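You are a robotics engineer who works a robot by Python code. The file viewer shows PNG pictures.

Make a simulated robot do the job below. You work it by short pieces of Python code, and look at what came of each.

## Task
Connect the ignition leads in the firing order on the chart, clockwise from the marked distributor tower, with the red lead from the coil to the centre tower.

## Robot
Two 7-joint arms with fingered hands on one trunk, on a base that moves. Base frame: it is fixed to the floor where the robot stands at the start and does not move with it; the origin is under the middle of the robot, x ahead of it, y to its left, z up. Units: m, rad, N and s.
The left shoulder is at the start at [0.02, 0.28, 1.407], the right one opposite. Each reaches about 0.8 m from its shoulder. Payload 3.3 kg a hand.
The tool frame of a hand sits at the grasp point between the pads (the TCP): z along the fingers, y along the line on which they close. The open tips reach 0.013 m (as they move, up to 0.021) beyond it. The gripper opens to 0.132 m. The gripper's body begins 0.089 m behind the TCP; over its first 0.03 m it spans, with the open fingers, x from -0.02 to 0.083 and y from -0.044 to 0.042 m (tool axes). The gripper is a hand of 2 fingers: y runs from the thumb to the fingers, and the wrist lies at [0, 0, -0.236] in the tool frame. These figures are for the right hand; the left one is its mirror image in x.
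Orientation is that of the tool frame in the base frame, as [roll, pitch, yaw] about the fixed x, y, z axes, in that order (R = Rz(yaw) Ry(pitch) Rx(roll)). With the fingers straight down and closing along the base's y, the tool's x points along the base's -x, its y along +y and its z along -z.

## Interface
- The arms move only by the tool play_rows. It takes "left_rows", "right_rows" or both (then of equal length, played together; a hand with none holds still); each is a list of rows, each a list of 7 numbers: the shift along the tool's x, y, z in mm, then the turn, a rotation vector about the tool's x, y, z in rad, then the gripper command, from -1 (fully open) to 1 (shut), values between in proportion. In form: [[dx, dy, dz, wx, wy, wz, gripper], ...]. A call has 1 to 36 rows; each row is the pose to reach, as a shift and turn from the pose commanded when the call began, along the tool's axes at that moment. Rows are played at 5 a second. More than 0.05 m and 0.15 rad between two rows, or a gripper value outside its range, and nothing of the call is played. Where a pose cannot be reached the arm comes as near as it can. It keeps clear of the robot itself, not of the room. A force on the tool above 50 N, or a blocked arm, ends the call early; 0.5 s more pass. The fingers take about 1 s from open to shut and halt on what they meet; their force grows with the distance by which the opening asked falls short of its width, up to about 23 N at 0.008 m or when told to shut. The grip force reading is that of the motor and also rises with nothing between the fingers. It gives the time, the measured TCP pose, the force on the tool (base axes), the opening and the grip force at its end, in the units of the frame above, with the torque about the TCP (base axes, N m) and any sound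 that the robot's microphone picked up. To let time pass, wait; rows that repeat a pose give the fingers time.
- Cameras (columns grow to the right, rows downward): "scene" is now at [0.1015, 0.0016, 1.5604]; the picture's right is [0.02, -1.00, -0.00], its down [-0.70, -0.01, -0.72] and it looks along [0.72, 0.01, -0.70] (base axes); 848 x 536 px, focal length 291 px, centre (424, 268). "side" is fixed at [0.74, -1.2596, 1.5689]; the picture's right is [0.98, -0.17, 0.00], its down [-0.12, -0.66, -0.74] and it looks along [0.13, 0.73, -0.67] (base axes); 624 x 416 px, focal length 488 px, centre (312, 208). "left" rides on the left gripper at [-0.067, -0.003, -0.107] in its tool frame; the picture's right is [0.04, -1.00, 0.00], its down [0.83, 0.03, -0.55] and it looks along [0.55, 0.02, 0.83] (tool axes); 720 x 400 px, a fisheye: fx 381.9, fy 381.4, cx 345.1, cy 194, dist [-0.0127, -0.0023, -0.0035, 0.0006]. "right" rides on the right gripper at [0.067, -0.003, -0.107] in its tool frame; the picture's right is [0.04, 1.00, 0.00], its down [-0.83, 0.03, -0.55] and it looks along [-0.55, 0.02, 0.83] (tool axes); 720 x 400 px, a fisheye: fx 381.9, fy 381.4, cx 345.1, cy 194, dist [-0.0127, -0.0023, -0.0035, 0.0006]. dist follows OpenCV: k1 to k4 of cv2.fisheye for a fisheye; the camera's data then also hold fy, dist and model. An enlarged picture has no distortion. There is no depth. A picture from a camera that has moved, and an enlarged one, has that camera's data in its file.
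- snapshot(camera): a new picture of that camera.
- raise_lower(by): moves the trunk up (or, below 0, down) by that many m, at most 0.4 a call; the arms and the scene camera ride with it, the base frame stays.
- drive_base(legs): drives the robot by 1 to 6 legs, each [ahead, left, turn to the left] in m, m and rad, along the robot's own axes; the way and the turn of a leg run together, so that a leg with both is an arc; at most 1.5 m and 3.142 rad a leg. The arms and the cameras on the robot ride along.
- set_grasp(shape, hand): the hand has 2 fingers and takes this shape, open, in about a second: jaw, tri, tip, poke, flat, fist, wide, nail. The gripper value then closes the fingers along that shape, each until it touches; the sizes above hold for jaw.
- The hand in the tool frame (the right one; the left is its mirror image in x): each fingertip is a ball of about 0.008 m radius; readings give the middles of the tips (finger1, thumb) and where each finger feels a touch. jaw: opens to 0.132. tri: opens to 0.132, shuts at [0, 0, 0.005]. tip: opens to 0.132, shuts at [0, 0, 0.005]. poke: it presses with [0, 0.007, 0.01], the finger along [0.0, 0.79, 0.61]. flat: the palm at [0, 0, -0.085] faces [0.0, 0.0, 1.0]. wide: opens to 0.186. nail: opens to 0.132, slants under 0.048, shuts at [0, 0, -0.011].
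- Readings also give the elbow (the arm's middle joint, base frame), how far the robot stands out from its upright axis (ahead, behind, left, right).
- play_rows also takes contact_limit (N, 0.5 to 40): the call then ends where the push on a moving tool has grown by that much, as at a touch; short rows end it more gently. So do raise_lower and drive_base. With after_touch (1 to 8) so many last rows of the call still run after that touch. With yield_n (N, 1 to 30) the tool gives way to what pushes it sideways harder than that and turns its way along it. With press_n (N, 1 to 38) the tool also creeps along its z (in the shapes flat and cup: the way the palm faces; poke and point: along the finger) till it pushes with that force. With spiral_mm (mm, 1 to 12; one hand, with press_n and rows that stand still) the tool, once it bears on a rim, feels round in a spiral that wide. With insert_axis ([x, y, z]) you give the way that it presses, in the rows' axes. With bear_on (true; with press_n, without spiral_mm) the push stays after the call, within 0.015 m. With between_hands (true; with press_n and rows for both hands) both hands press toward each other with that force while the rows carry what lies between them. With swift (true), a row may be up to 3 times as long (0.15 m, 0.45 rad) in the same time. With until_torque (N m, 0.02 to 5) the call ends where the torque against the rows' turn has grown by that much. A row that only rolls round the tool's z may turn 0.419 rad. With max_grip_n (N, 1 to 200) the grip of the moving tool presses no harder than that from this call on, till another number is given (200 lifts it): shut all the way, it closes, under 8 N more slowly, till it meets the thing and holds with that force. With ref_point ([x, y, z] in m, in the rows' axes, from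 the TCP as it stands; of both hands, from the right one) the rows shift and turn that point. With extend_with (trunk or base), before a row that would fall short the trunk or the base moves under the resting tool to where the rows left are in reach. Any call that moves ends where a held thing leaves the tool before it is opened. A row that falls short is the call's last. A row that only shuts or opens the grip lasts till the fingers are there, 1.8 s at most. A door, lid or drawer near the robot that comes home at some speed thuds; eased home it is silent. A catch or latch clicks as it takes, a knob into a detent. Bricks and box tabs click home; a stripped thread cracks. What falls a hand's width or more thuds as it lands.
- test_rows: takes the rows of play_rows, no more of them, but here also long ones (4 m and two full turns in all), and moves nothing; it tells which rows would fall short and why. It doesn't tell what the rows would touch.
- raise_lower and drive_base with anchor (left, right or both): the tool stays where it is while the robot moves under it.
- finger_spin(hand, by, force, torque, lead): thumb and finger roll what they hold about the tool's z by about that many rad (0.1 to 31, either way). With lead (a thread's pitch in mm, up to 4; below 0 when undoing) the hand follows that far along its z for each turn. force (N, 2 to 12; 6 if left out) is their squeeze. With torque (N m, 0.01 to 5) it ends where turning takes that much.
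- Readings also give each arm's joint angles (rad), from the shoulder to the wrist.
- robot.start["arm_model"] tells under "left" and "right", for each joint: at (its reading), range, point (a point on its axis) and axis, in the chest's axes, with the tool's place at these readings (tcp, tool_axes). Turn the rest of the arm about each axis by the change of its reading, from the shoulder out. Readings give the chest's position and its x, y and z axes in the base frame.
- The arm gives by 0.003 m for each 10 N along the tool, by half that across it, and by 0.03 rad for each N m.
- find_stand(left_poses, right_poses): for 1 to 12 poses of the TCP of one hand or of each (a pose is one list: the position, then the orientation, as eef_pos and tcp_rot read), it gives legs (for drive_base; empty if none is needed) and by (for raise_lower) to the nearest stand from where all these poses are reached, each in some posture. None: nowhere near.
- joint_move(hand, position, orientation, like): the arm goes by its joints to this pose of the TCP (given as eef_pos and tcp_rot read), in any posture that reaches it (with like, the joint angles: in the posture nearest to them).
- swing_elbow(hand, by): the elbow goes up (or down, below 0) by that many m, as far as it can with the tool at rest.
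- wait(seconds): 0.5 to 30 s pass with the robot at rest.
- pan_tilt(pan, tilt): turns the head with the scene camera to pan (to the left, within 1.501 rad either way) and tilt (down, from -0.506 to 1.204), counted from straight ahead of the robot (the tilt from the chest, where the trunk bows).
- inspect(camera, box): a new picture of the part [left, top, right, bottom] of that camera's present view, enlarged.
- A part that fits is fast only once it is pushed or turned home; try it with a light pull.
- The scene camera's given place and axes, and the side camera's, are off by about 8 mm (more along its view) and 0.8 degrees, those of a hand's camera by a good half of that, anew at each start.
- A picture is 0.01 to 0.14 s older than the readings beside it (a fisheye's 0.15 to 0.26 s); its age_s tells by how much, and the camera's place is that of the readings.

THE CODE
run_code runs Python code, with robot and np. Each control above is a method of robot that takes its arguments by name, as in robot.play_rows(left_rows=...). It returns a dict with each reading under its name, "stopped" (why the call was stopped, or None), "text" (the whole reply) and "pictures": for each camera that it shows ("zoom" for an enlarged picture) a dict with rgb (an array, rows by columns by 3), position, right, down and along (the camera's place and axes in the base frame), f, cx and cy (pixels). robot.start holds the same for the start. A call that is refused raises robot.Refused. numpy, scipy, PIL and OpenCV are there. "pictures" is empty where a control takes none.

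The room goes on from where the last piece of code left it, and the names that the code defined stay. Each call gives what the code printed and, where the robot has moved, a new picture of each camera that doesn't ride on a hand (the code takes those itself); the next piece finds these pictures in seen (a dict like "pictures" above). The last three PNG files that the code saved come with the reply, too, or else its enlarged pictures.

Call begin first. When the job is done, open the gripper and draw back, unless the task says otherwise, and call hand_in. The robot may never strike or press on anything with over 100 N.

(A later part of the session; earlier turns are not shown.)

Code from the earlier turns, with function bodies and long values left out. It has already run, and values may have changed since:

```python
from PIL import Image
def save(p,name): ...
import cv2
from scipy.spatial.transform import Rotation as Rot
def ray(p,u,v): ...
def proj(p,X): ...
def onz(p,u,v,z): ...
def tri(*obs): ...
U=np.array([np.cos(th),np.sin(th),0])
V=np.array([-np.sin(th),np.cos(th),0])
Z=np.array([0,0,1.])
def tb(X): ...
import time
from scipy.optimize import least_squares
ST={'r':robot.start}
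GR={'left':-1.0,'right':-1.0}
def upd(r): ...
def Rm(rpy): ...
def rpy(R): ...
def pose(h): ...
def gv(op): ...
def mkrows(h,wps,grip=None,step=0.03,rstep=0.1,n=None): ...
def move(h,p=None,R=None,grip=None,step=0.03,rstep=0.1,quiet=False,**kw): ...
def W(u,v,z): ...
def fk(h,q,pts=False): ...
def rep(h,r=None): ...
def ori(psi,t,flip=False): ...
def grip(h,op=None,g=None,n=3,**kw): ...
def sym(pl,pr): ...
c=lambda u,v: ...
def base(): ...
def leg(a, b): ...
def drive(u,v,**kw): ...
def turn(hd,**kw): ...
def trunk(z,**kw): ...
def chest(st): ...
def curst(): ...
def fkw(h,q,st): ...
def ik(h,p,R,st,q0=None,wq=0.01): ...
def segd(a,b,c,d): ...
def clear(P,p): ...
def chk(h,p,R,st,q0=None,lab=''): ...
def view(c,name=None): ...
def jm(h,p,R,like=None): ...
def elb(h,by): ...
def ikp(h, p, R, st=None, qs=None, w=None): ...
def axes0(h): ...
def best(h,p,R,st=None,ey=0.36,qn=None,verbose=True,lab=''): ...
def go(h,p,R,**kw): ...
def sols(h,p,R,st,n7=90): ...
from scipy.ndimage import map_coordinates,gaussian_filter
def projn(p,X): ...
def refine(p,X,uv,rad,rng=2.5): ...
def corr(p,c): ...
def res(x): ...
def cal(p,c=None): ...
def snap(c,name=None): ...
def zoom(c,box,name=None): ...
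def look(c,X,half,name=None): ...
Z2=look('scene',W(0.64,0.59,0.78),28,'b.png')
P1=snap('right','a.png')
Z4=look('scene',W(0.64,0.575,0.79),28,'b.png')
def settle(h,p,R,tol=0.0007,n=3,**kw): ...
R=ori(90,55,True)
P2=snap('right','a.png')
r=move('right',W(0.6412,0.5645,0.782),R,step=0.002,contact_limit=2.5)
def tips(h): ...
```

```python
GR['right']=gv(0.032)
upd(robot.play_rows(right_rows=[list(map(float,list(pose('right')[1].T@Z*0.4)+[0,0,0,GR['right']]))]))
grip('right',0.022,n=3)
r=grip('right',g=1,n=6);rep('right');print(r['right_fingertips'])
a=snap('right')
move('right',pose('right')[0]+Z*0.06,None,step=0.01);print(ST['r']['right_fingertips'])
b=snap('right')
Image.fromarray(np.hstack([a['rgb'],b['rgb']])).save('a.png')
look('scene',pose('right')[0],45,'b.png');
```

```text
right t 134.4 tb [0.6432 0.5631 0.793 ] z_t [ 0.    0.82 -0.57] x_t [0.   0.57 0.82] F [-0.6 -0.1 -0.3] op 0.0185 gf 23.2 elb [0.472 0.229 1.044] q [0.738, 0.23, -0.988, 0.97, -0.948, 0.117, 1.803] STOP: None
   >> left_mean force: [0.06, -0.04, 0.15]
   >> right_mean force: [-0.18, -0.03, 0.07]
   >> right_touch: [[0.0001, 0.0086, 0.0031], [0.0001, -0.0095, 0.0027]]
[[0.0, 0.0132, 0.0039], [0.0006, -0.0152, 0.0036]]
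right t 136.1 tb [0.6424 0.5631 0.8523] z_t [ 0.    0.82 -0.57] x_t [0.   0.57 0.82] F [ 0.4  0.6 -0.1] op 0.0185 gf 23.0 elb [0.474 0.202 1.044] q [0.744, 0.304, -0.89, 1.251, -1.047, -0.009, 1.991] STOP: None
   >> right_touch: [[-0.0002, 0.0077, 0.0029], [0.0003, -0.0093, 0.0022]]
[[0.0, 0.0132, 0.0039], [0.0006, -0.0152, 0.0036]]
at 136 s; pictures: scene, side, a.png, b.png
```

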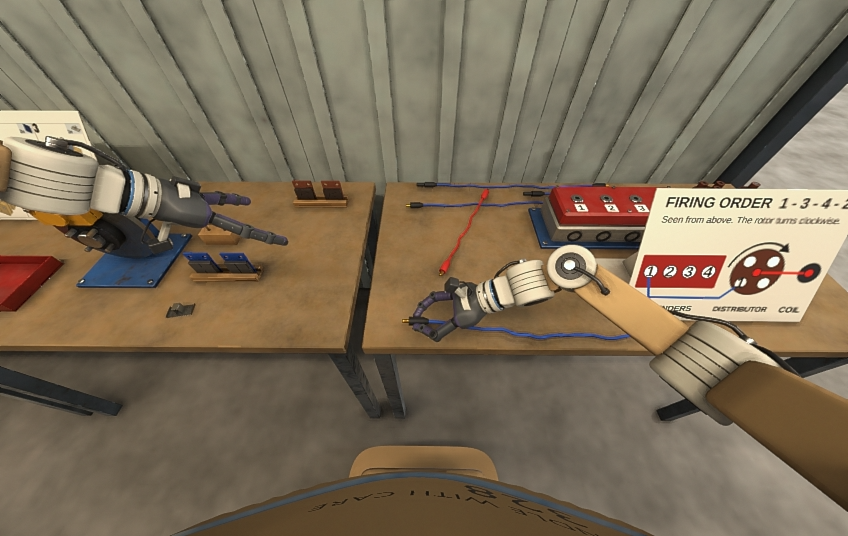

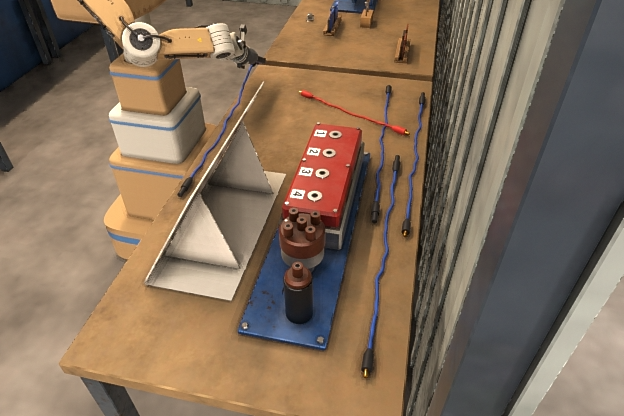

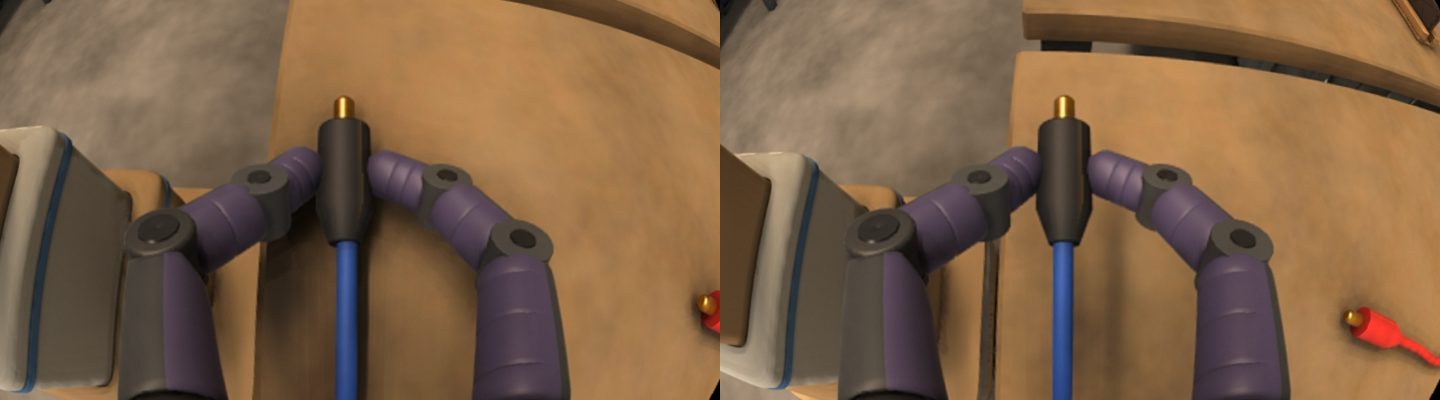

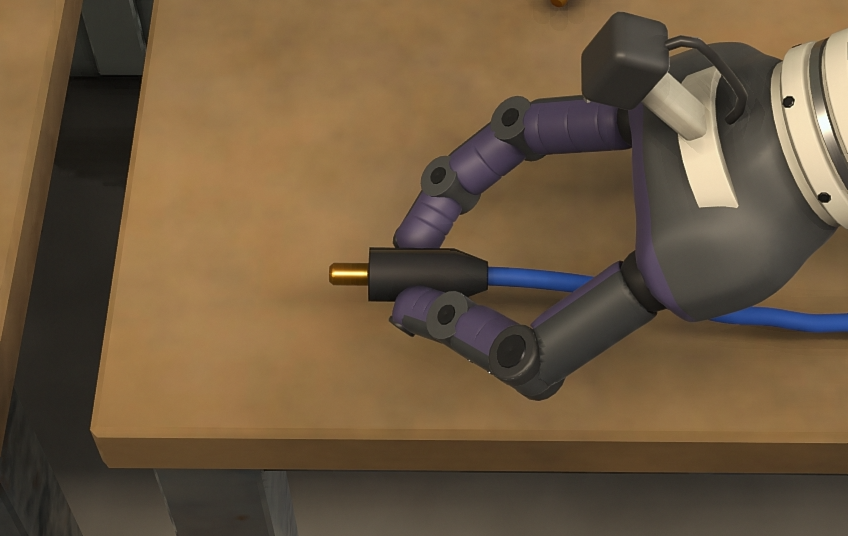

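```python
for zc in (1.3,1.38):
    st=[0.25,0.55,0,zc]
    for psi,t in ((45,115),(70,115),(45,90),(70,130)): best('right',W(0.72,0.52,1.47),ori(psi,t,True),st,lab=f'{zc} {psi} {t}',qn=ST['r']['right_joint angles'])
    for psi in (-45,-90): best('left',W(0.72,0.54,0.88),ori(psi,35,True),st,lab=f'{zc} {psi}')
move('right',W(0.69,0.55,1.05),ori(75,75,True),step=0.015,rstep=0.05)
snap('right','a.png');
```

```text
1.3 45 115   best right mg 0.38 q [ 0.98  0.25 -0.49  2.13 -0.37 -0.66  2.61] elb [0.52 0.21 1.16] wr [0.57 0.37 1.37] chart [0.362, 0.362, 0.463, 0.518] fkerr 0.0003
1.3 70 115   best right mg 0.35 q [ 0.99  0.    0.05  1.76 -1.08 -0.12  2.65] elb [0.53 0.27 1.16] wr [0.65 0.32 1.37] chart [0.38, 0.379, 0.408, 0.455] fkerr 0.0004
1.3 45 90   best right mg 0.32 q [ 1.64  0.48 -0.69  2.   -1.09 -0.54 -2.68] elb [0.54 0.15 1.34] wr [0.55 0.35 1.47] chart [0.437, 0.437, 0.585, 0.589] fkerr 0.0004
1.3 70 130   best right mg 0.45 q [ 0.84  0.09 -0.23  1.77 -0.56  0.13  2.55] elb [0.51 0.25 1.13] wr [0.66 0.35 1.32] chart [0.375, 0.371, 0.386, 0.43] fkerr 0.0004
1.3 -45   best left mg 0.59 q [ 1.03  0.19 -1.44  1.35 -0.74 -0.59 -0.08] elb [0.52 0.86 1.15] wr [0.62 0.64 1.07] chart [0.841, 0.645, 0.588, 0.454] fkerr 0.0013
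1.3 -90   best left mg 0.40 q [ 1.22  0.   -1.58  0.67 -0.92  0.29 -0.92] elb [0.55 0.8  1.2 ] wr [0.72 0.68 1.07] chart [0.792, 0.638, 0.602, 0.454] fkerr 0.0014
1.38 45 115   best right mg 0.34 q [ 0.74  0.34 -0.63  2.17 -0.09 -0.5   2.38] elb [0.48 0.19 1.19] wr [0.57 0.37 1.37] chart [0.405, 0.405, 0.47, 0.518] fkerr 0.0003
1.38 70 115   best right mg 0.45 q [ 0.77  0.12 -0.09  1.82 -0.9   0.04  2.55] elb [0.49 0.24 1.19] wr [0.65 0.32 1.37] chart [0.409, 0.401, 0.417, 0.455] fkerr 0.0003
1.38 45 90   best right mg 0.19 q [ 1.44  0.59 -0.83  2.18 -0.83 -0.64 -2.81] elb [0.53 0.13 1.36] wr [0.55 0.35 1.47] chart [0.46, 0.46, 0.578, 0.589] fkerr 0.0004
1.38 70 130   best right mg 0.52 q [ 0.66  0.12 -0.27  1.75 -0.53  0.29  2.41] elb [0.47 0.24 1.17] wr [0.66 0.35 1.32] chart [0.418, 0.393, 0.396, 0.43] fkerr 0.0004
1.38 -45   best left mg 0.51 q [ 0.88  0.11 -1.48  1.07 -0.49 -0.49 -0.35] elb [0.5  0.83 1.19] wr [0.62 0.64 1.07] chart [0.838, 0.649, 0.588, 0.454] fkerr 0.0014
1.38 -90   no solution
right t 139.3 tb [0.688  0.5512 1.052 ] z_t [ 0.25  0.93 -0.26] x_t [0.07 0.25 0.97] F [ 0.6 -0.9  0. ] op 0.0185 gf 22.7 elb [0.457 0.162 1.049] q [0.684, 0.426, -0.548, 1.759, -0.981, -0.045, 2.44] STOP: None
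   >> right_touch: [[0.0002, 0.0082, 0.0038], [-0.0005, -0.0098, 0.0032]]
at 139 s; pictures: scene, side, a.png
```

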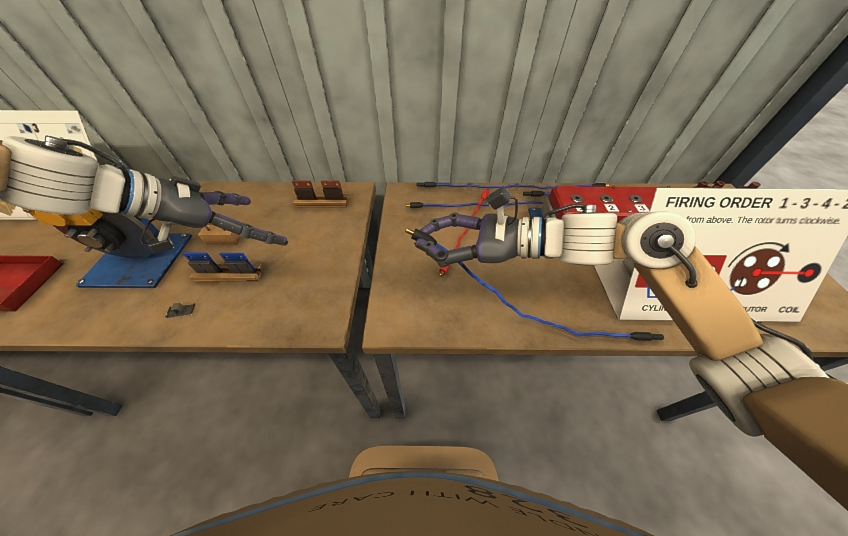

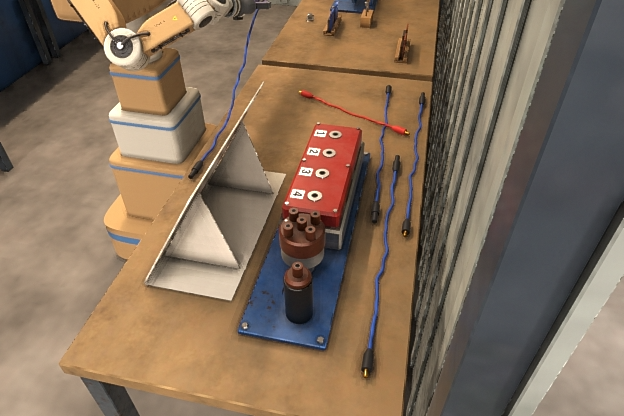

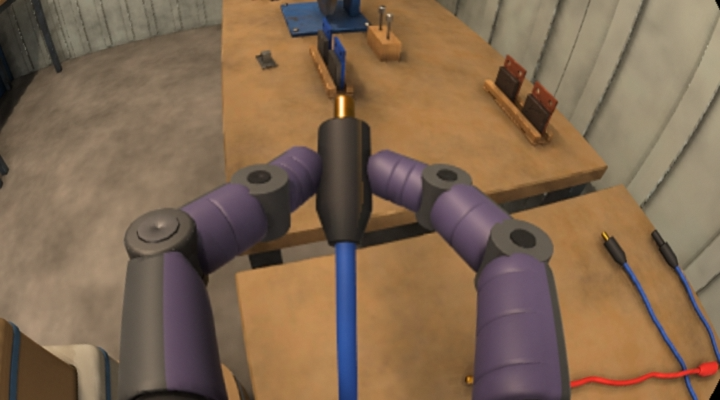

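```python
trunk(1.36)
move('right',W(0.72,0.53,1.33),ori(70,110,True),step=0.015,rstep=0.05)
move('right',W(0.73,0.52,1.47),ori(70,125,True),step=0.008,rstep=0.04)
upd(robot.wait(seconds=2))
snap('right','a.png');
```

```text
chest [0.444, 0.4088, 1.3618] stop None
right t 144.5 tb [0.7186 0.5303 1.3305] z_t [0.32 0.88 0.34] x_t [-0.12 -0.32  0.94] F [-0.8  0.5  0.9] op 0.0185 gf 23.0 elb [0.443 0.215 1.133] q [0.564, 0.222, -0.23, 1.756, -0.806, 0.182, 2.339] STOP: None
   >> right_touch: [[-0.0004, 0.008, 0.0026], [-0.0001, -0.0097, 0.0028]]
right t 148.6 tb [0.731  0.5194 1.4685] z_t [0.28 0.77 0.58] x_t [-0.2  -0.55  0.82] F [-0.4 -0.7 -0.4] op 0.0184 gf 22.7 elb [0.482 0.251 1.166] q [0.75, 0.077, -0.154, 1.712, -0.717, 0.194, 2.435] STOP: None
   >> right_touch: [[0.0002, 0.0081, 0.0034], [-0.0002, -0.0099, 0.0028]]
at 151 s; pictures: scene, side, a.png
```

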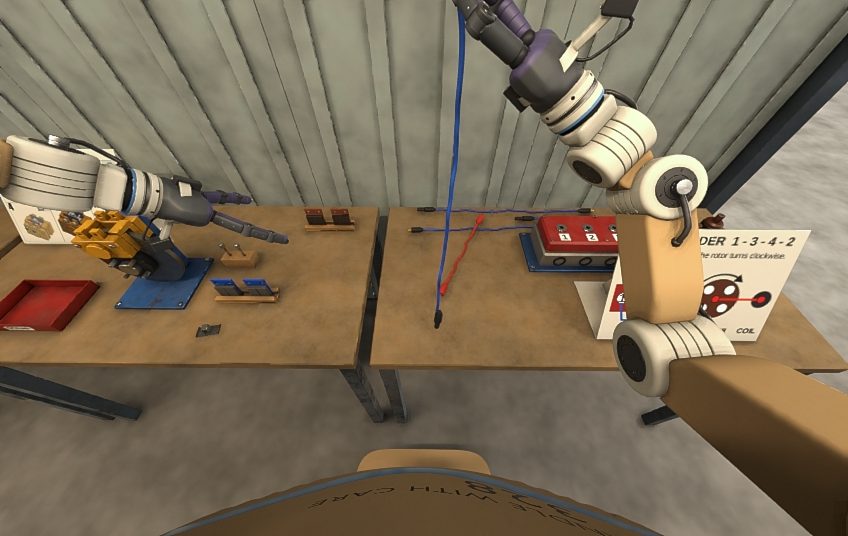

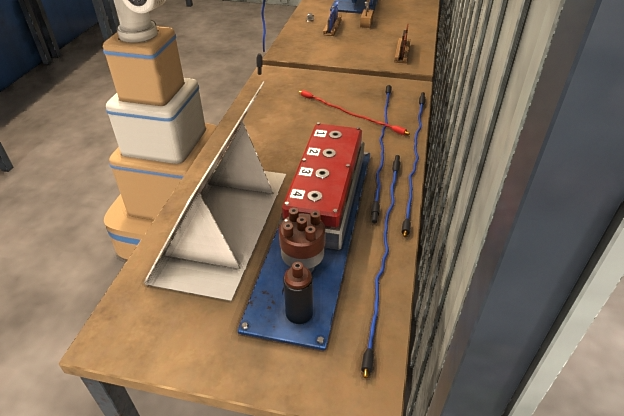

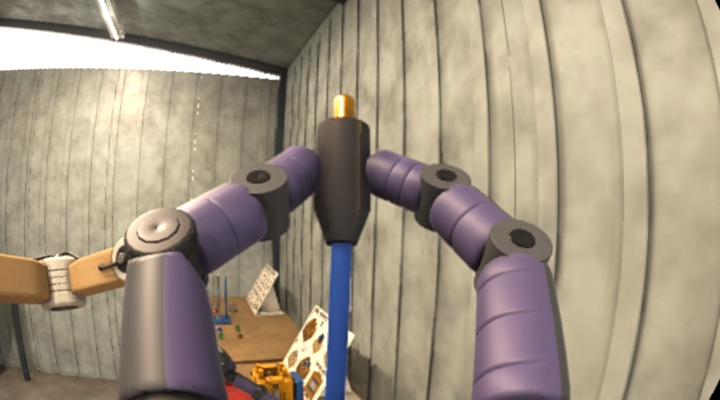

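```python
def darkc(p,X,rad=14):
    a=projn(p,X)[0].round().astype(int);im=np.asarray(p['rgb'],float)[a[1]-rad:a[1]+rad,a[0]-rad:a[0]+rad]
    w=np.clip(70-im.max(2),0,None);yy,xx=np.mgrid[:w.shape[0],:w.shape[1]]
    return (np.array([(w*xx).sum(),(w*yy).sum()])/w.sum()+a-rad).round(1)
s=snap('scene');d=snap('side');X,e=tri((s,437,318),(d,259,61));print(tb(X),e)
for i in range(6):
    upd(robot.wait(seconds=0.5));print(darkc(snap('scene'),X),end=' ')
print()
RL=ori(-45,35,True)
hd=(np.cos(np.radians(-45))*U+np.sin(np.radians(-45))*V)
go('left',X-hd*0.13+Z*0.08,RL)
grip('left',0.05)
move('left',X-hd*0.04,RL)
upd(robot.wait(seconds=1))
PL=snap('left','a.png');PS=look('scene',X,30,'b.png');PD=look('side',X,25,'c.png')
```

```text
[0.6846 0.5174 0.8819] [6.2, 6.2]
[431.5 313. ] code28:5: RuntimeWarning: invalid value encountered in divide
  return (np.array([(w*xx).sum(),(w*yy).sum()])/w.sum()+a-rad).round(1)
[nan nan] [436.3 314. ] [445.4 306.5] [440.7 314.1] [443.4 306.6] 
   best left mg 0.47 q [ 0.8   0.5  -1.29  2.05 -0.99 -0.92  0.15] elb [0.47 0.95 1.18] wr [0.5  0.71 1.16] chart [0.949, 0.759, 0.716, 0.553] fkerr 0.0011
left t 159.6 tb [0.5921 0.6091 0.9627] z_t [ 0.4  -0.41 -0.82] x_t [ 0.58 -0.58  0.57] F [-1.4  0.5  0.8] op 0.1319 gf 0.1 elb [0.461 0.946 1.173] q [0.782, 0.501, -1.262, 2.044, -1.011, -0.927, 0.138] STOP: None
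   >> right_touch: [[-0.0003, 0.0082, 0.0029], [0.0003, -0.0104, 0.0042]]
left t 163.6 tb [0.6569 0.5472 0.8814] z_t [ 0.4  -0.41 -0.82] x_t [ 0.58 -0.58  0.57] F [-0.4  0.   0.6] op 0.0509 gf 0.1 elb [0.469 0.876 1.155] q [0.763, 0.253, -1.382, 1.456, -0.543, -0.738, -0.337] STOP: None
   >> right_touch: [[0.0001, 0.0078, 0.0033], [0.0001, -0.01, 0.0034]]
at 166 s; pictures: scene, side, a.png, b.png, c.png
```

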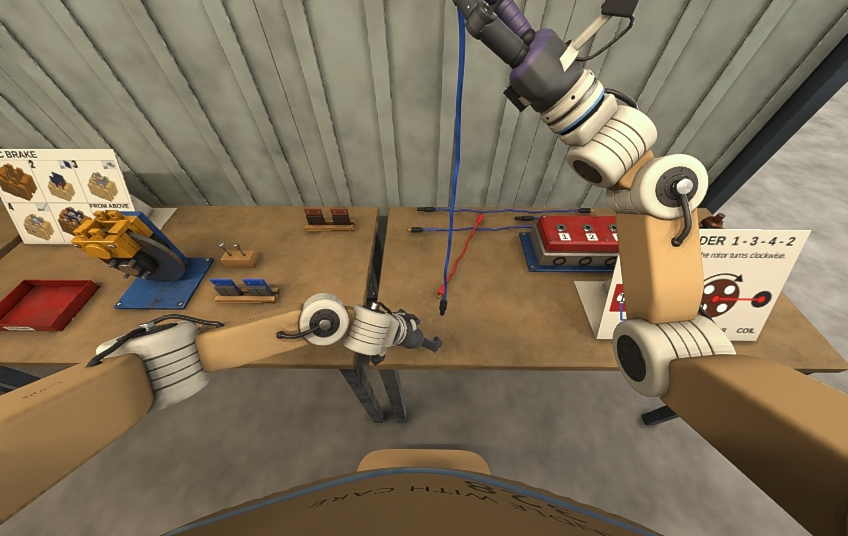

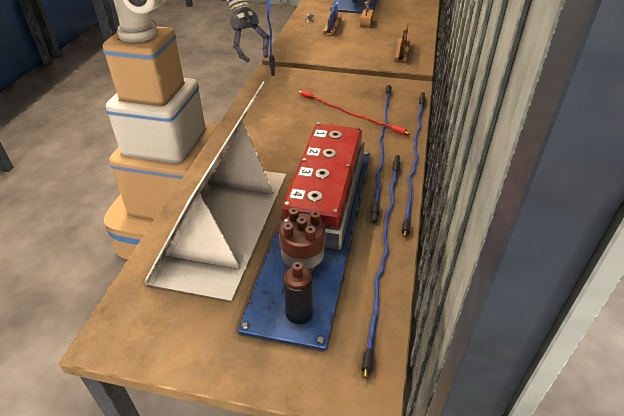

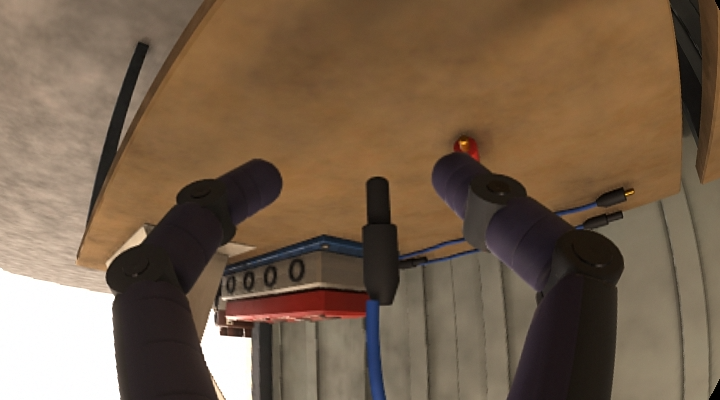

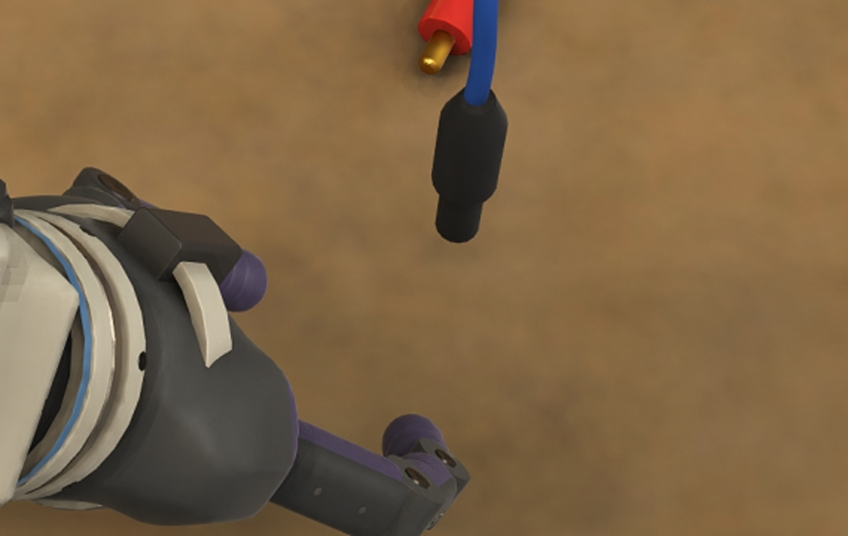

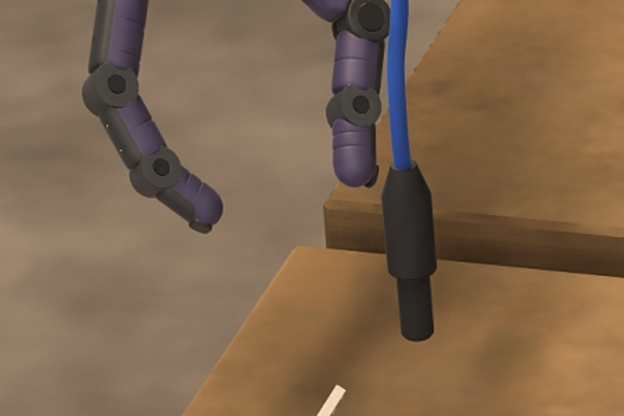

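```python
t0=time.time();upd(robot.wait(seconds=25));print(time.time()-t0)
X=W(0.715,0.51,0.87)
ims=[]
for i in range(4):
    upd(robot.wait(seconds=0.5));ims.append(snap('left')['rgb'])
Image.fromarray(np.vstack([np.hstack(ims[:2]),np.hstack(ims[2:])])).save('a.png')
PL=snap('left');PS=look('scene',X,30,'b.png');PD=look('side',X,25,'c.png')
```

```text
27.469995260238647
at 193 s; pictures: scene, side, a.png, b.png, c.png
```

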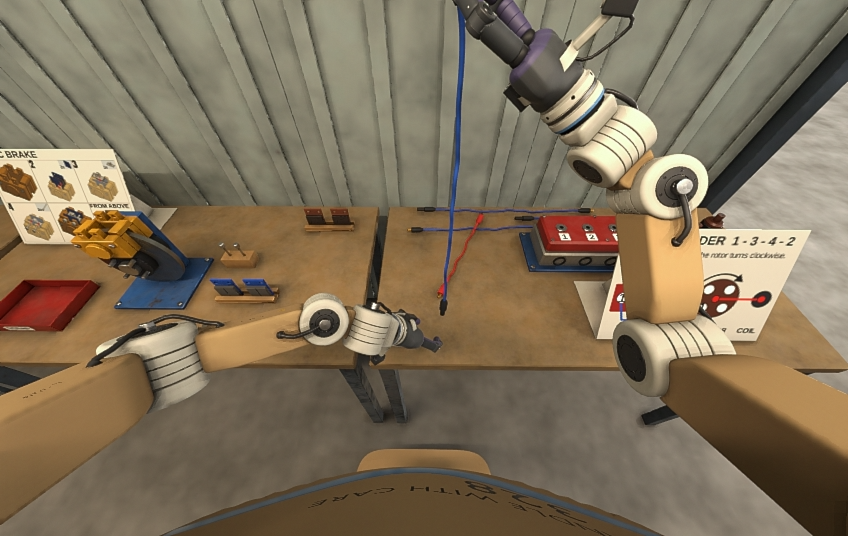

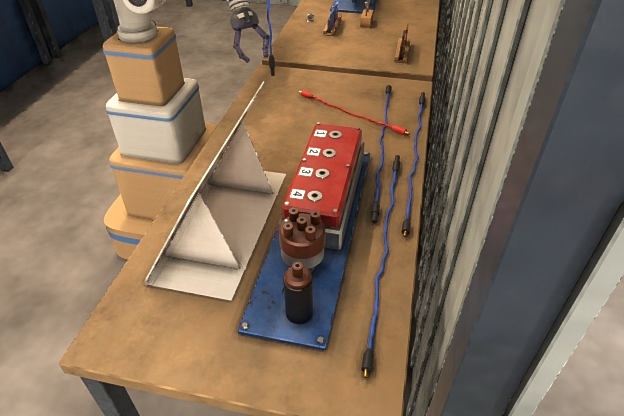

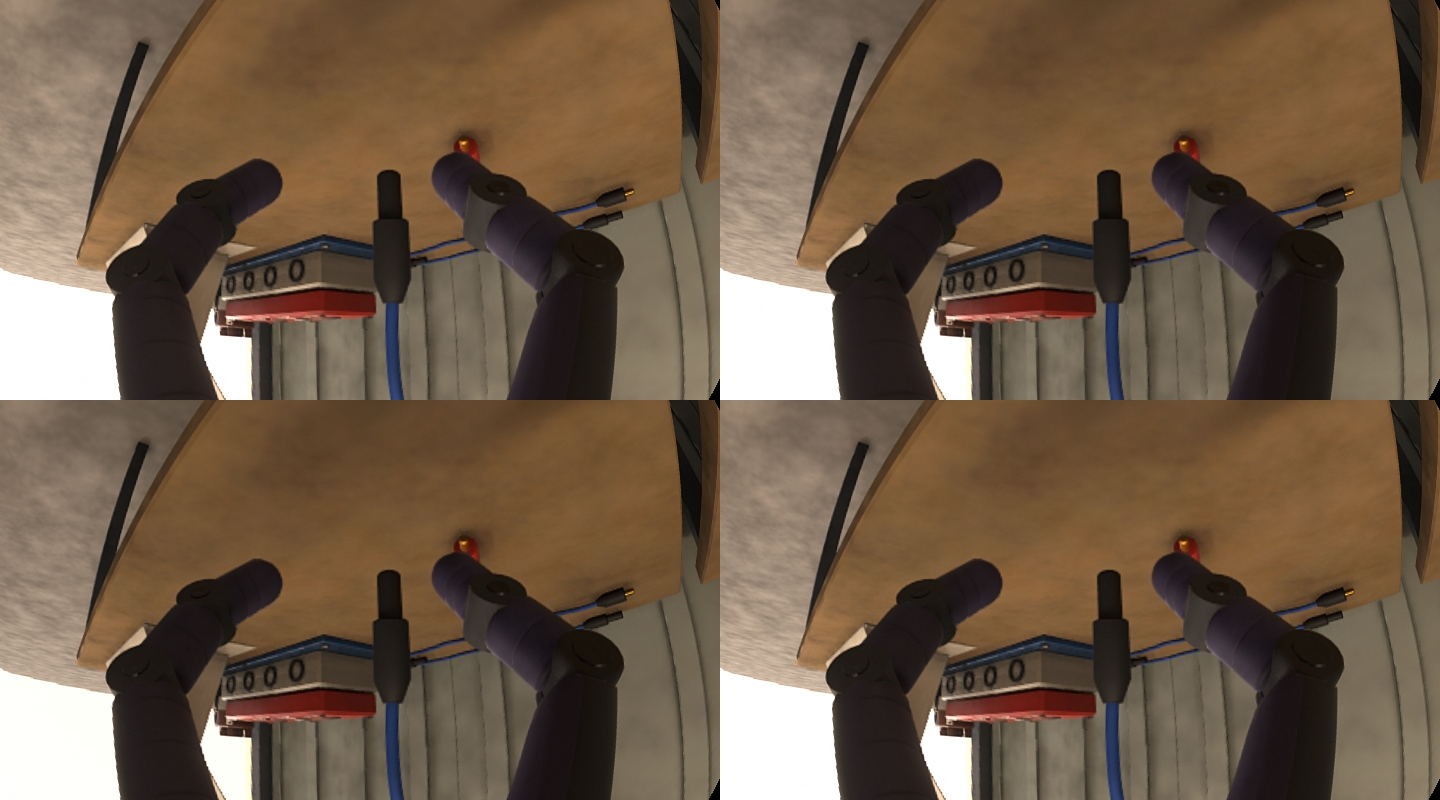

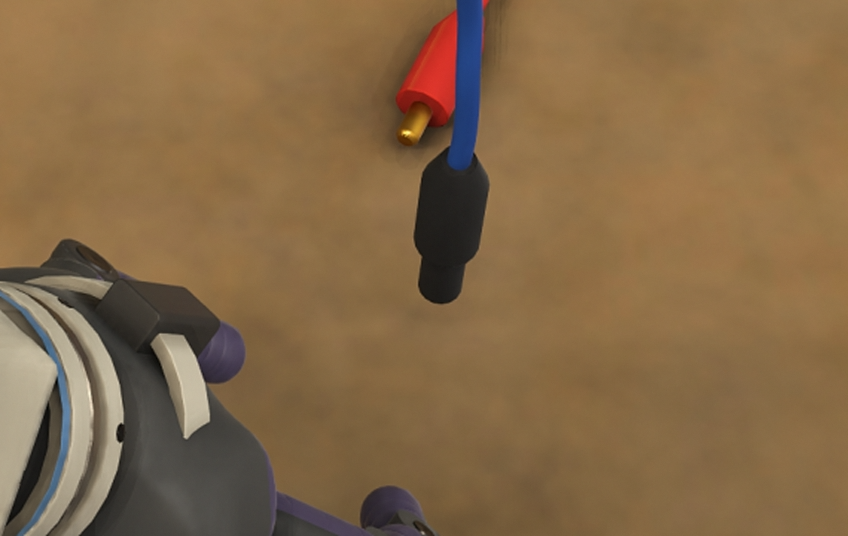

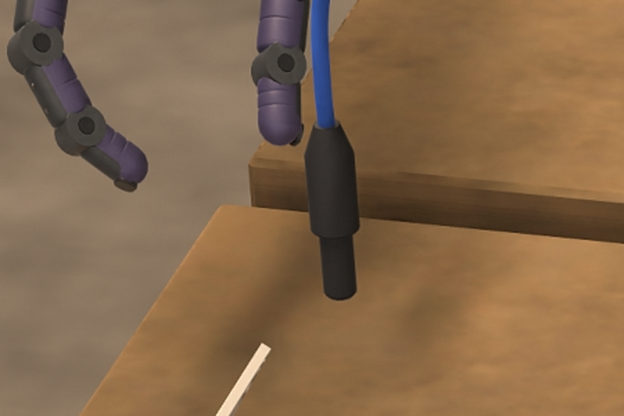

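```python
PROF={'nose':[[(-0.0425,0.005),(-0.030,0.009),(0,0.009)],[(0,0.00625),(0.0272,0.00625),(0.028,0.0055)]],
      'pin':[[(-0.044,0.005),(-0.032,0.009),(0,0.009)],[(0,0.0035),(0.012,0.0035),(0.0135,0.002)]]}
TIP={'nose':0.028,'pin':0.0135};BACK={'nose':-0.0425,'pin':-0.044}
def frame(d):
    d=d/np.linalg.norm(d);a=np.cross(d,[1,0,0] if abs(d[0])<0.8 else [0,1,0]);a/=np.linalg.norm(a);return np.column_stack([a,np.cross(d,a),d])
def contour(p,kind,c,F):
    an=np.linspace(0,2*np.pi,72,endpoint=False);parts=[]
    for part in PROF[kind]:
        M=np.vstack([np.c_[r*np.cos(an),r*np.sin(an),s+0*an] for s,r in part]);uv=projn(p,c+M@F.T)
        hi=cv2.convexHull(uv.astype(np.float32),returnPoints=False).ravel();parts.append((M[hi],uv[hi]))
    Ms=[];Ns=[]
    for k,(M,uv) in enumerate(parts):
        o=parts[1-k][1].astype(np.float32);cen=uv.mean(0);per=np.linalg.norm(np.roll(uv,-1,0)-uv,axis=1).sum();ds=per/(50 if k==0 else 30);acc=0
        for i in range(len(uv)):
            j=(i+1)%len(uv);e=uv[j]-uv[i];L=np.linalg.norm(e)
            if L<1e-6: continue
            n=np.array([e[1],-e[0]])/L;n*=np.sign(n@(uv[i]-cen))
            while acc<L:
                t=acc/L;m=M[i]+(M[j]-M[i])*t;q=uv[i]+e*t;acc+=ds
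                if cv2.pointPolygonTest(o,(float(q[0]),float(q[1])),True)<-0.5 and not (m[2]<BACK[kind]+1e-4): Ms.append(m);Ns.append(n)
            acc-=L
    return np.array(Ms),np.array(Ns)
def fitplug(views,kind,c,d,rngs=(2.0,1.2,0.7,0.5),show='fit.png',prior=None):
    c=np.array(c,float);F=frame(np.array(d,float))
    ims=[gaussian_filter(np.sqrt(np.asarray(v['rgb'],float)),(0.8,0.8,0)) for v in views]
    for rg in rngs:
        ob=[]
        for v,im in zip(views,ims):
            M,N=contour(v,kind,c,F);uv=projn(v,c+M@F.T)
            sc=np.linalg.norm(projn(v,c+0.001*v['right'])-projn(v,c))
            ts=np.linspace(-1,1,41)*max(rg*sc,2);P=uv[:,None]+N[:,None]*ts[None,:,None];hh=max(0.7,0.15*sc)
            sm=lambda Q:np.stack([map_coordinates(im[:,:,k],[Q[...,1],Q[...,0]],order=1,mode='nearest') for k in range(3)],-1)
            g=np.linalg.norm(sm(P+N[:,None]*hh)-sm(P-N[:,None]*hh),axis=-1);i=g.argmax(1);gm=g.max(1)
            w=np.clip(gm/np.percentile(gm,70),0,1)*((i>0)&(i<40))
            ob.append((v,M,N,P[np.arange(len(i)),i],w/sc*v.get('w',1)))
        def f(x):
            F2=F@cv2.Rodrigues(np.array([x[3],x[4],0.]))[0];c2=c+x[:3]*0.001
            r=[((projn(v,c2+M@F2.T)-T)*N).sum(1)*w for v,M,N,T,w in ob]
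            if prior is not None: r.append(prior(c2,F2[:,2]))
            return np.concatenate(r+[x[:3]*0.02,x[3:]*0.5])
        s=least_squares(f,np.zeros(5),loss='soft_l1',f_scale=0.2)
        F=F@cv2.Rodrigues(np.array([s.x[3],s.x[4],0.]))[0];c=c+s.x[:3]*0.001
    if show: overlay(views,kind,c,F[:,2],show)
    print('fit',kind,'face',tb(c),'dir',tb(F[:,2]).round(3),'med res mm %.2f'%np.median(np.abs(s.fun)))
    return c,F[:,2]
def overlay(views,kind,c,d,name,extra=None):
    F=frame(d);out=[]
    for v in views:
        M,N=contour(v,kind,c,F);uv=projn(v,c+M@F.T);m=(uv.max(0)+uv.min(0))/2;hs=max((uv.max(0)-uv.min(0)).max()*0.85,20);k=240/hs
        A=np.array([[k,0,240-k*m[0]],[0,k,240-k*m[1]]]);im=cv2.warpAffine((255*(np.asarray(v['rgb'],float)/255)**0.7).astype(np.uint8),A,(480,480),flags=cv2.INTER_CUBIC)
        for q in uv: cv2.circle(im,tuple(int(round(t)) for t in (q-m)*k+240),1,(0,255,0),-1)
        if extra is not None:
            for q in projn(v,extra): cv2.circle(im,tuple(int(round(t)) for t in (q-m)*k+240),2,(255,255,0),-1)
        out.append(im)
    Image.fromarray(np.hstack(out)).save(name)
bk,e=tri((PL,393,301),(PS,461,161),(PD,326,125));tp,e2=tri((PL,389,173),(PS,440,287),(PD,340,292));print(tb(bk),e,tb(tp),e2,np.linalg.norm(tp-bk))
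d=(tp-bk)/np.linalg.norm(tp-bk);c=bk+d*0.0425
c,d=fitplug([PL,PS,PD],'nose',c,d)
print(tb(tips('left')[0]),tb(tips('left')[1]))
print('tips seen',tb(tri((PL,456,178),(PS,215,353),(PD,278,122))[0]),tb(tri((PL,257,184),(PS,391,515),(PD,126,161))[0]))
```

```text
[0.7255 0.5024 0.91  ] [1.5, 1.3, 0.5] [0.7259 0.5048 0.8408] [0.9, 1.2, 0.3] 0.06929564426762233
fit nose face [0.7262 0.5039 0.8691] dir [ 0.011  0.015 -1.   ] med res mm 0.14
[0.6369 0.5209 0.8767] [0.6835 0.5685 0.8775]
tips seen [0.684  0.5685 0.8769] [0.6369 0.5208 0.8773]
at 193 s; pictures: fit.png
```

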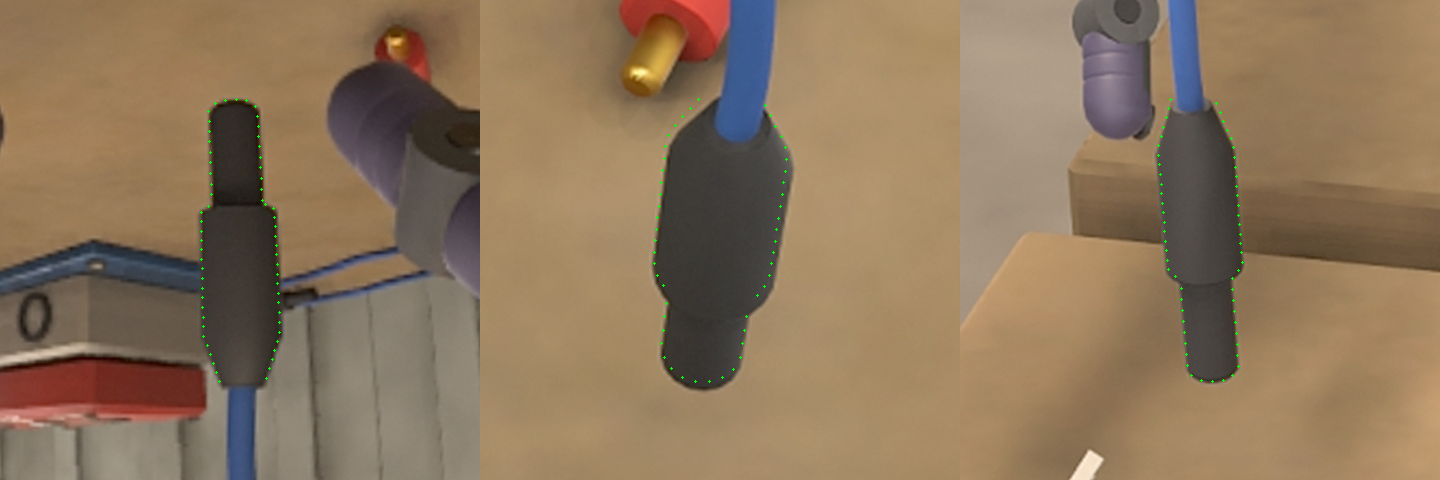

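```python
PROF['nose'][0]=[(-0.0415,0.005),(-0.029,0.0093),(0,0.0093)];PROF['pin'][0]=[(-0.044,0.005),(-0.032,0.0093),(0,0.0093)];BACK['nose']=-0.0415
def rep(h,r=None):
    r=r or ST['r'];p,R=pose(h)
    print(h,'t',r['time'],'tb',tb(p),'z_t',tb(R[:,2]).round(2),'F',tb(np.array(r[h+'_wrist_force'])).round(1),'op',r[h+'_opening'],'gf',r[h+'_finger_force'],'elb',tb(np.array(r[h+'_elbow'])).round(3),'q',np.round(r[h+'_joint angles'],2),'STOP:',r['stopped'])
    for l in r['text'].split('\n'):
        k=l.split(':')[0]
        if k not in robot.start and 'joints allow' not in l and l.strip() and not k.endswith('_touch') and not (k.endswith('mean force') and not k.startswith(h)) and l!=r['stopped']: print('   >>',l)
def close(h):
    g0=GR[h];g1=gv(0.016)
    rows=[[0,0,0,0,0,0,float(g)] for g in np.linspace(g0,g1,6)[1:]]+[[0,0,0,0,0,0,1.0]]*4
    GR[h]=1.0;r=upd(robot.play_rows(**{h+'_rows':rows}));rep(h);print('   touch',r.get(h+'_touch'),'tips',r[h+'_fingertips'])
pin=c-d*0.016;tgt=pin-RL[:,2]*0.0042
grip('left',0.04)
move('left',tgt-hd*0.035,RL,step=0.015)
settle('left',tgt,RL)
a=snap('left');PS=look('scene',pin,30,'b.png');PD=look('side',pin,25)
c,d=fitplug([a,PS,PD],'nose',c,d)
print('pinch offset tool',RL.T@(c-d*0.016-tips('left').mean(0))*1000)
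```

```text
left t 195.3 tb [0.6986 0.5282 0.8886] z_t [ 0.4  -0.4  -0.82] F [-0.1 -0.2 -0.2] op 0.0397 gf 0.0 elb [0.484 0.842 1.164] q [ 0.83  0.14 -1.34  1.24 -0.59 -0.65 -0.36] STOP: None
left t 197.6 tb [0.7249 0.5045 0.888 ] z_t [ 0.41 -0.4  -0.82] F [ 0.6  0.4 -0.1] op 0.0397 gf 0.0 elb [0.493 0.802 1.178] q [ 0.88  0.01 -1.34  1.   -0.56 -0.56 -0.42] STOP: None
fit nose face [0.7267 0.5017 0.8684] dir [ 0.027 -0.027 -0.999] med res mm 0.01
pinch offset tool [-0.0169  1.2114 -0.0788]
at 198 s; pictures: scene, side, b.png, fit.png
```

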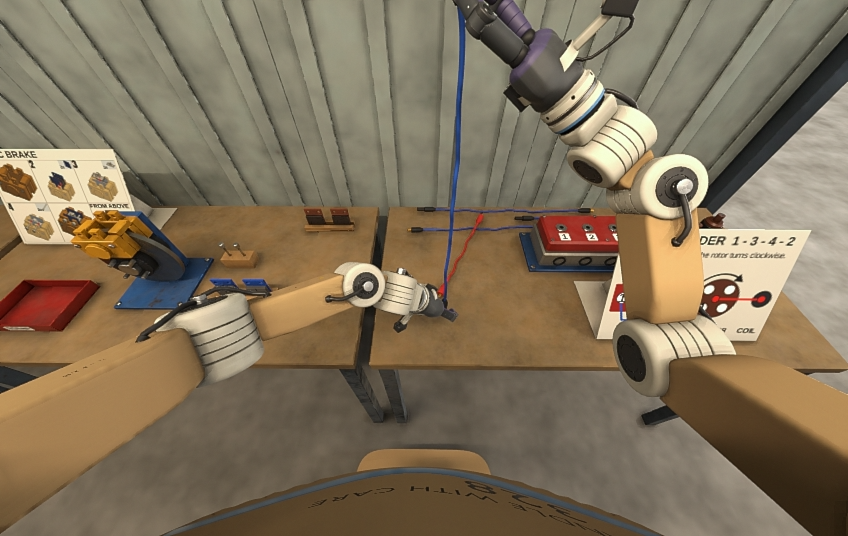

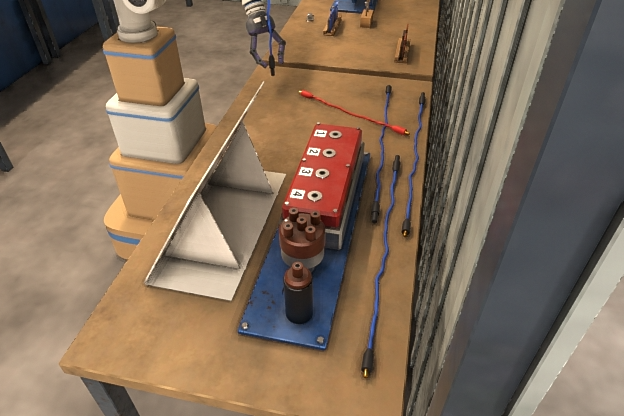

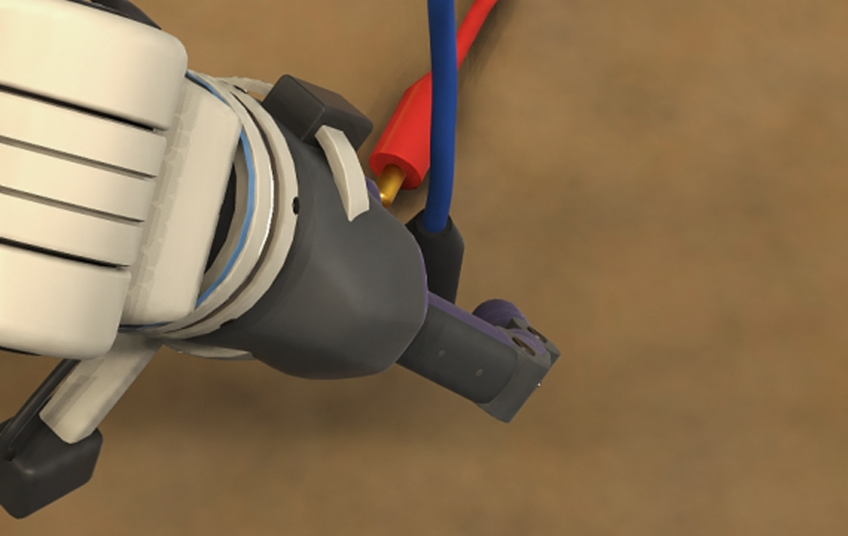

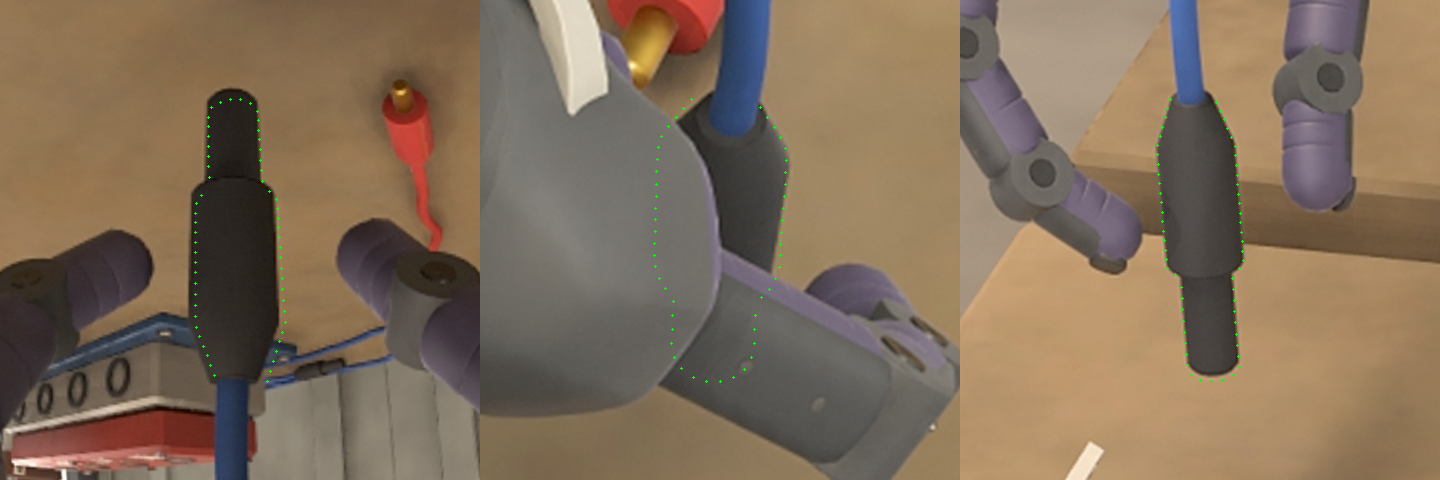

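```python
upd(robot.wait(seconds=1))
a=snap('left');PD=look('side',pin,25)
c,d=fitplug([a,PD],'nose',c,d,rngs=(3,2,1.2,0.7,0.5))
print('pinch offset tool',RL.T@(c-d*0.016-tips('left').mean(0))*1000, 'bench',tb(c-d*0.016-tips('left').mean(0))*1000)
```

```text
fit nose face [0.7269 0.5007 0.8697] dir [ 0.007  0.035 -0.999] med res mm 0.07
pinch offset tool [ 2.1338  2.2626 -0.0888] bench [-0.4    -2.7998  1.2966]
at 199 s; pictures: scene, side, fit.png
```

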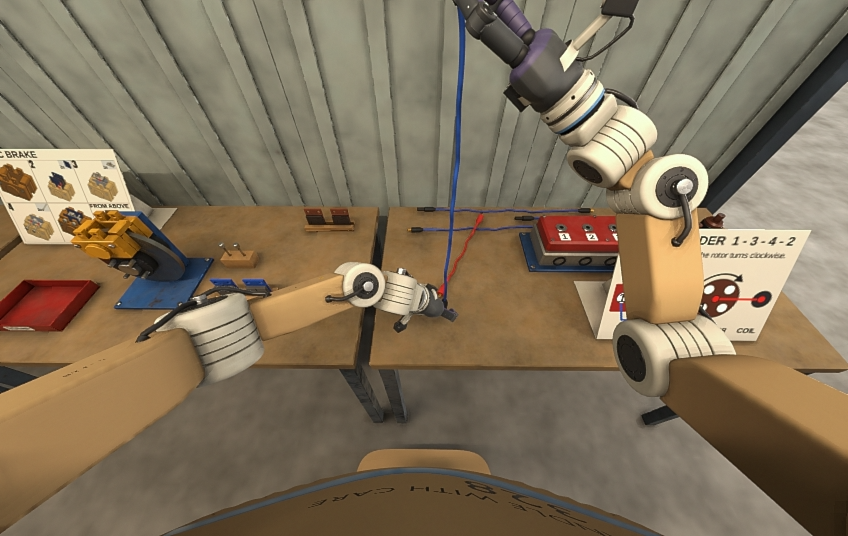

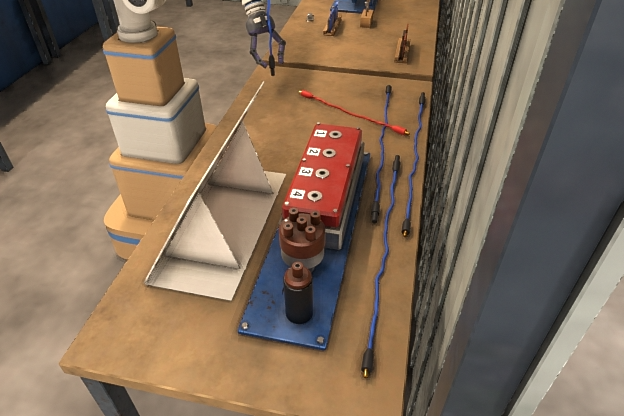

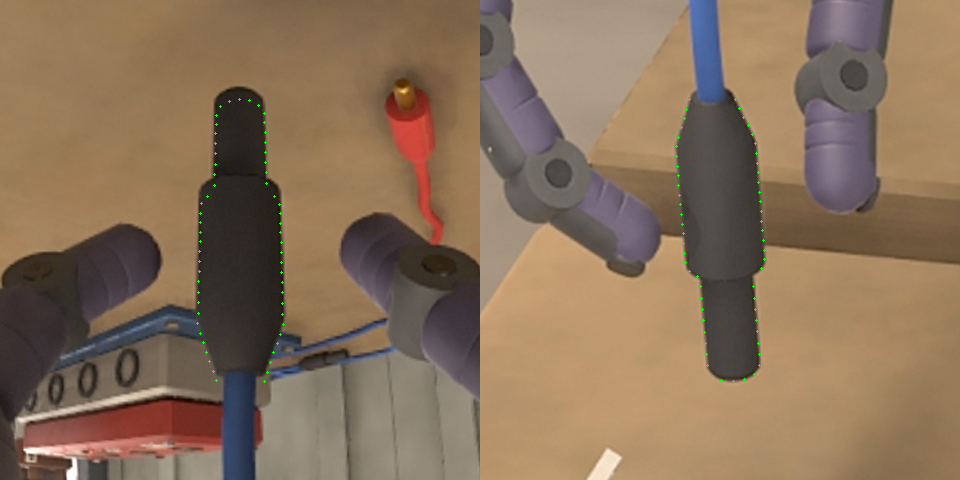

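```python
vert=lambda c,d: d[:2]*30
c1,d1=fitplug([a],'nose',c-Z*0.002,-Z,rngs=(3,2,1.2,0.7,0.5,0.5),prior=vert)
print('bench off',tb(c1-d1*0.016-tips('left').mean(0))*1000)
overlay([a,PD],'nose',c1,d1,'fit.png',extra=tips('left'))
```

```text
fit nose face [0.7238 0.5038 0.8688] dir [ 0.021  0.012 -1.   ] med res mm 0.06
bench off [-3.7582  0.6322  0.4494]
at 199 s; pictures: fit.png
```

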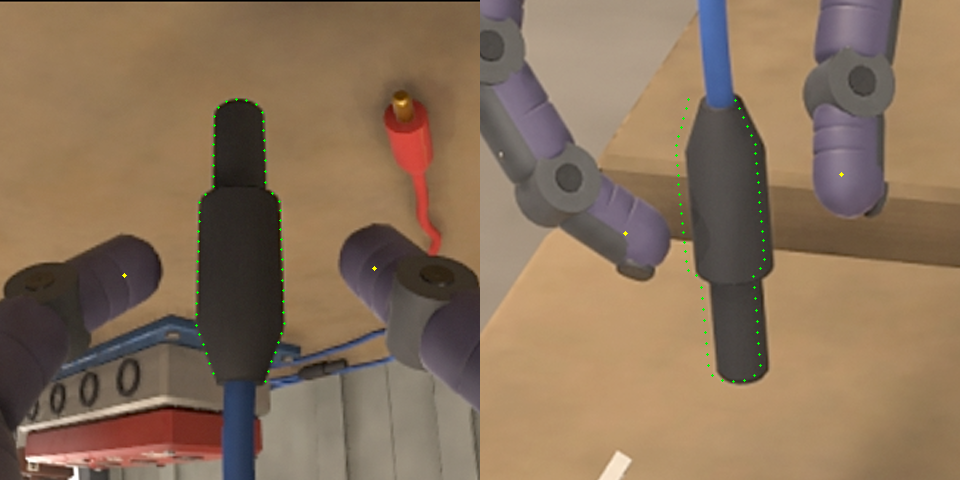

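```python
def nudge(h,dp,dR=None,n=2,**kw):
    # shift relative to the commanded pose; dp in base axes, dR rotvec in base axes
    R=pose(h)[1];t=R.T@np.array(dp,float)*1000;w=np.zeros(3) if dR is None else R.T@np.array(dR,float)
    n=max(n,int(np.ceil(np.linalg.norm(t)/20)),int(np.ceil(np.linalg.norm(w)/0.08)))
    rows=[[float(x) for x in list(t*i/n)+list(w*i/n)+[GR[h]]] for i in range(1,n+1)]
    return upd(robot.play_rows(**{h+'_rows':rows},**kw))
nudge('left',W(-0.0033,0.0008,0));upd(robot.wait(seconds=0.5))
a=snap('left');c1,d1=fitplug([a],'nose',c1,-Z,prior=vert)
print('bench off',tb(c1-d1*0.016-tips('left').mean(0))*1000)
close('left');upd(robot.wait(seconds=0.5))
a=snap('left','a.png');PD=look('side',pin,25)
c1,d1=fitplug([a],'nose',c1,-Z,prior=vert)
overlay([a,PD],'nose',c1,d1,'fit.png',extra=tips('left'))
```

```text
fit nose face [0.7258 0.502  0.8707] dir [ 0.021  0.012 -1.   ] med res mm 0.04
bench off [ 1.5891 -2.3346  3.7925]
left t 202.9 tb [0.7218 0.5058 0.8866] z_t [ 0.41 -0.4  -0.82] F [-0.1 -0.2  0.1] op 0.0162 gf 9.9 elb [0.493 0.809 1.179] q [ 0.87  0.02 -1.34  1.03 -0.56 -0.57 -0.42] STOP: None
   >> left_mean force: [-0.09, 0.22, -0.02]
   touch [[0.0009, 0.0092, 0.0049], [0.0022, -0.0105, 0.0058]] tips [[0.0007, 0.0147, 0.0037], [-0.0001, -0.0155, 0.0044]]
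fit nose face [0.7264 0.501  0.8709] dir [ 0.012  0.009 -1.   ] med res mm 0.03
at 203 s; pictures: scene, side, a.png, fit.png
```

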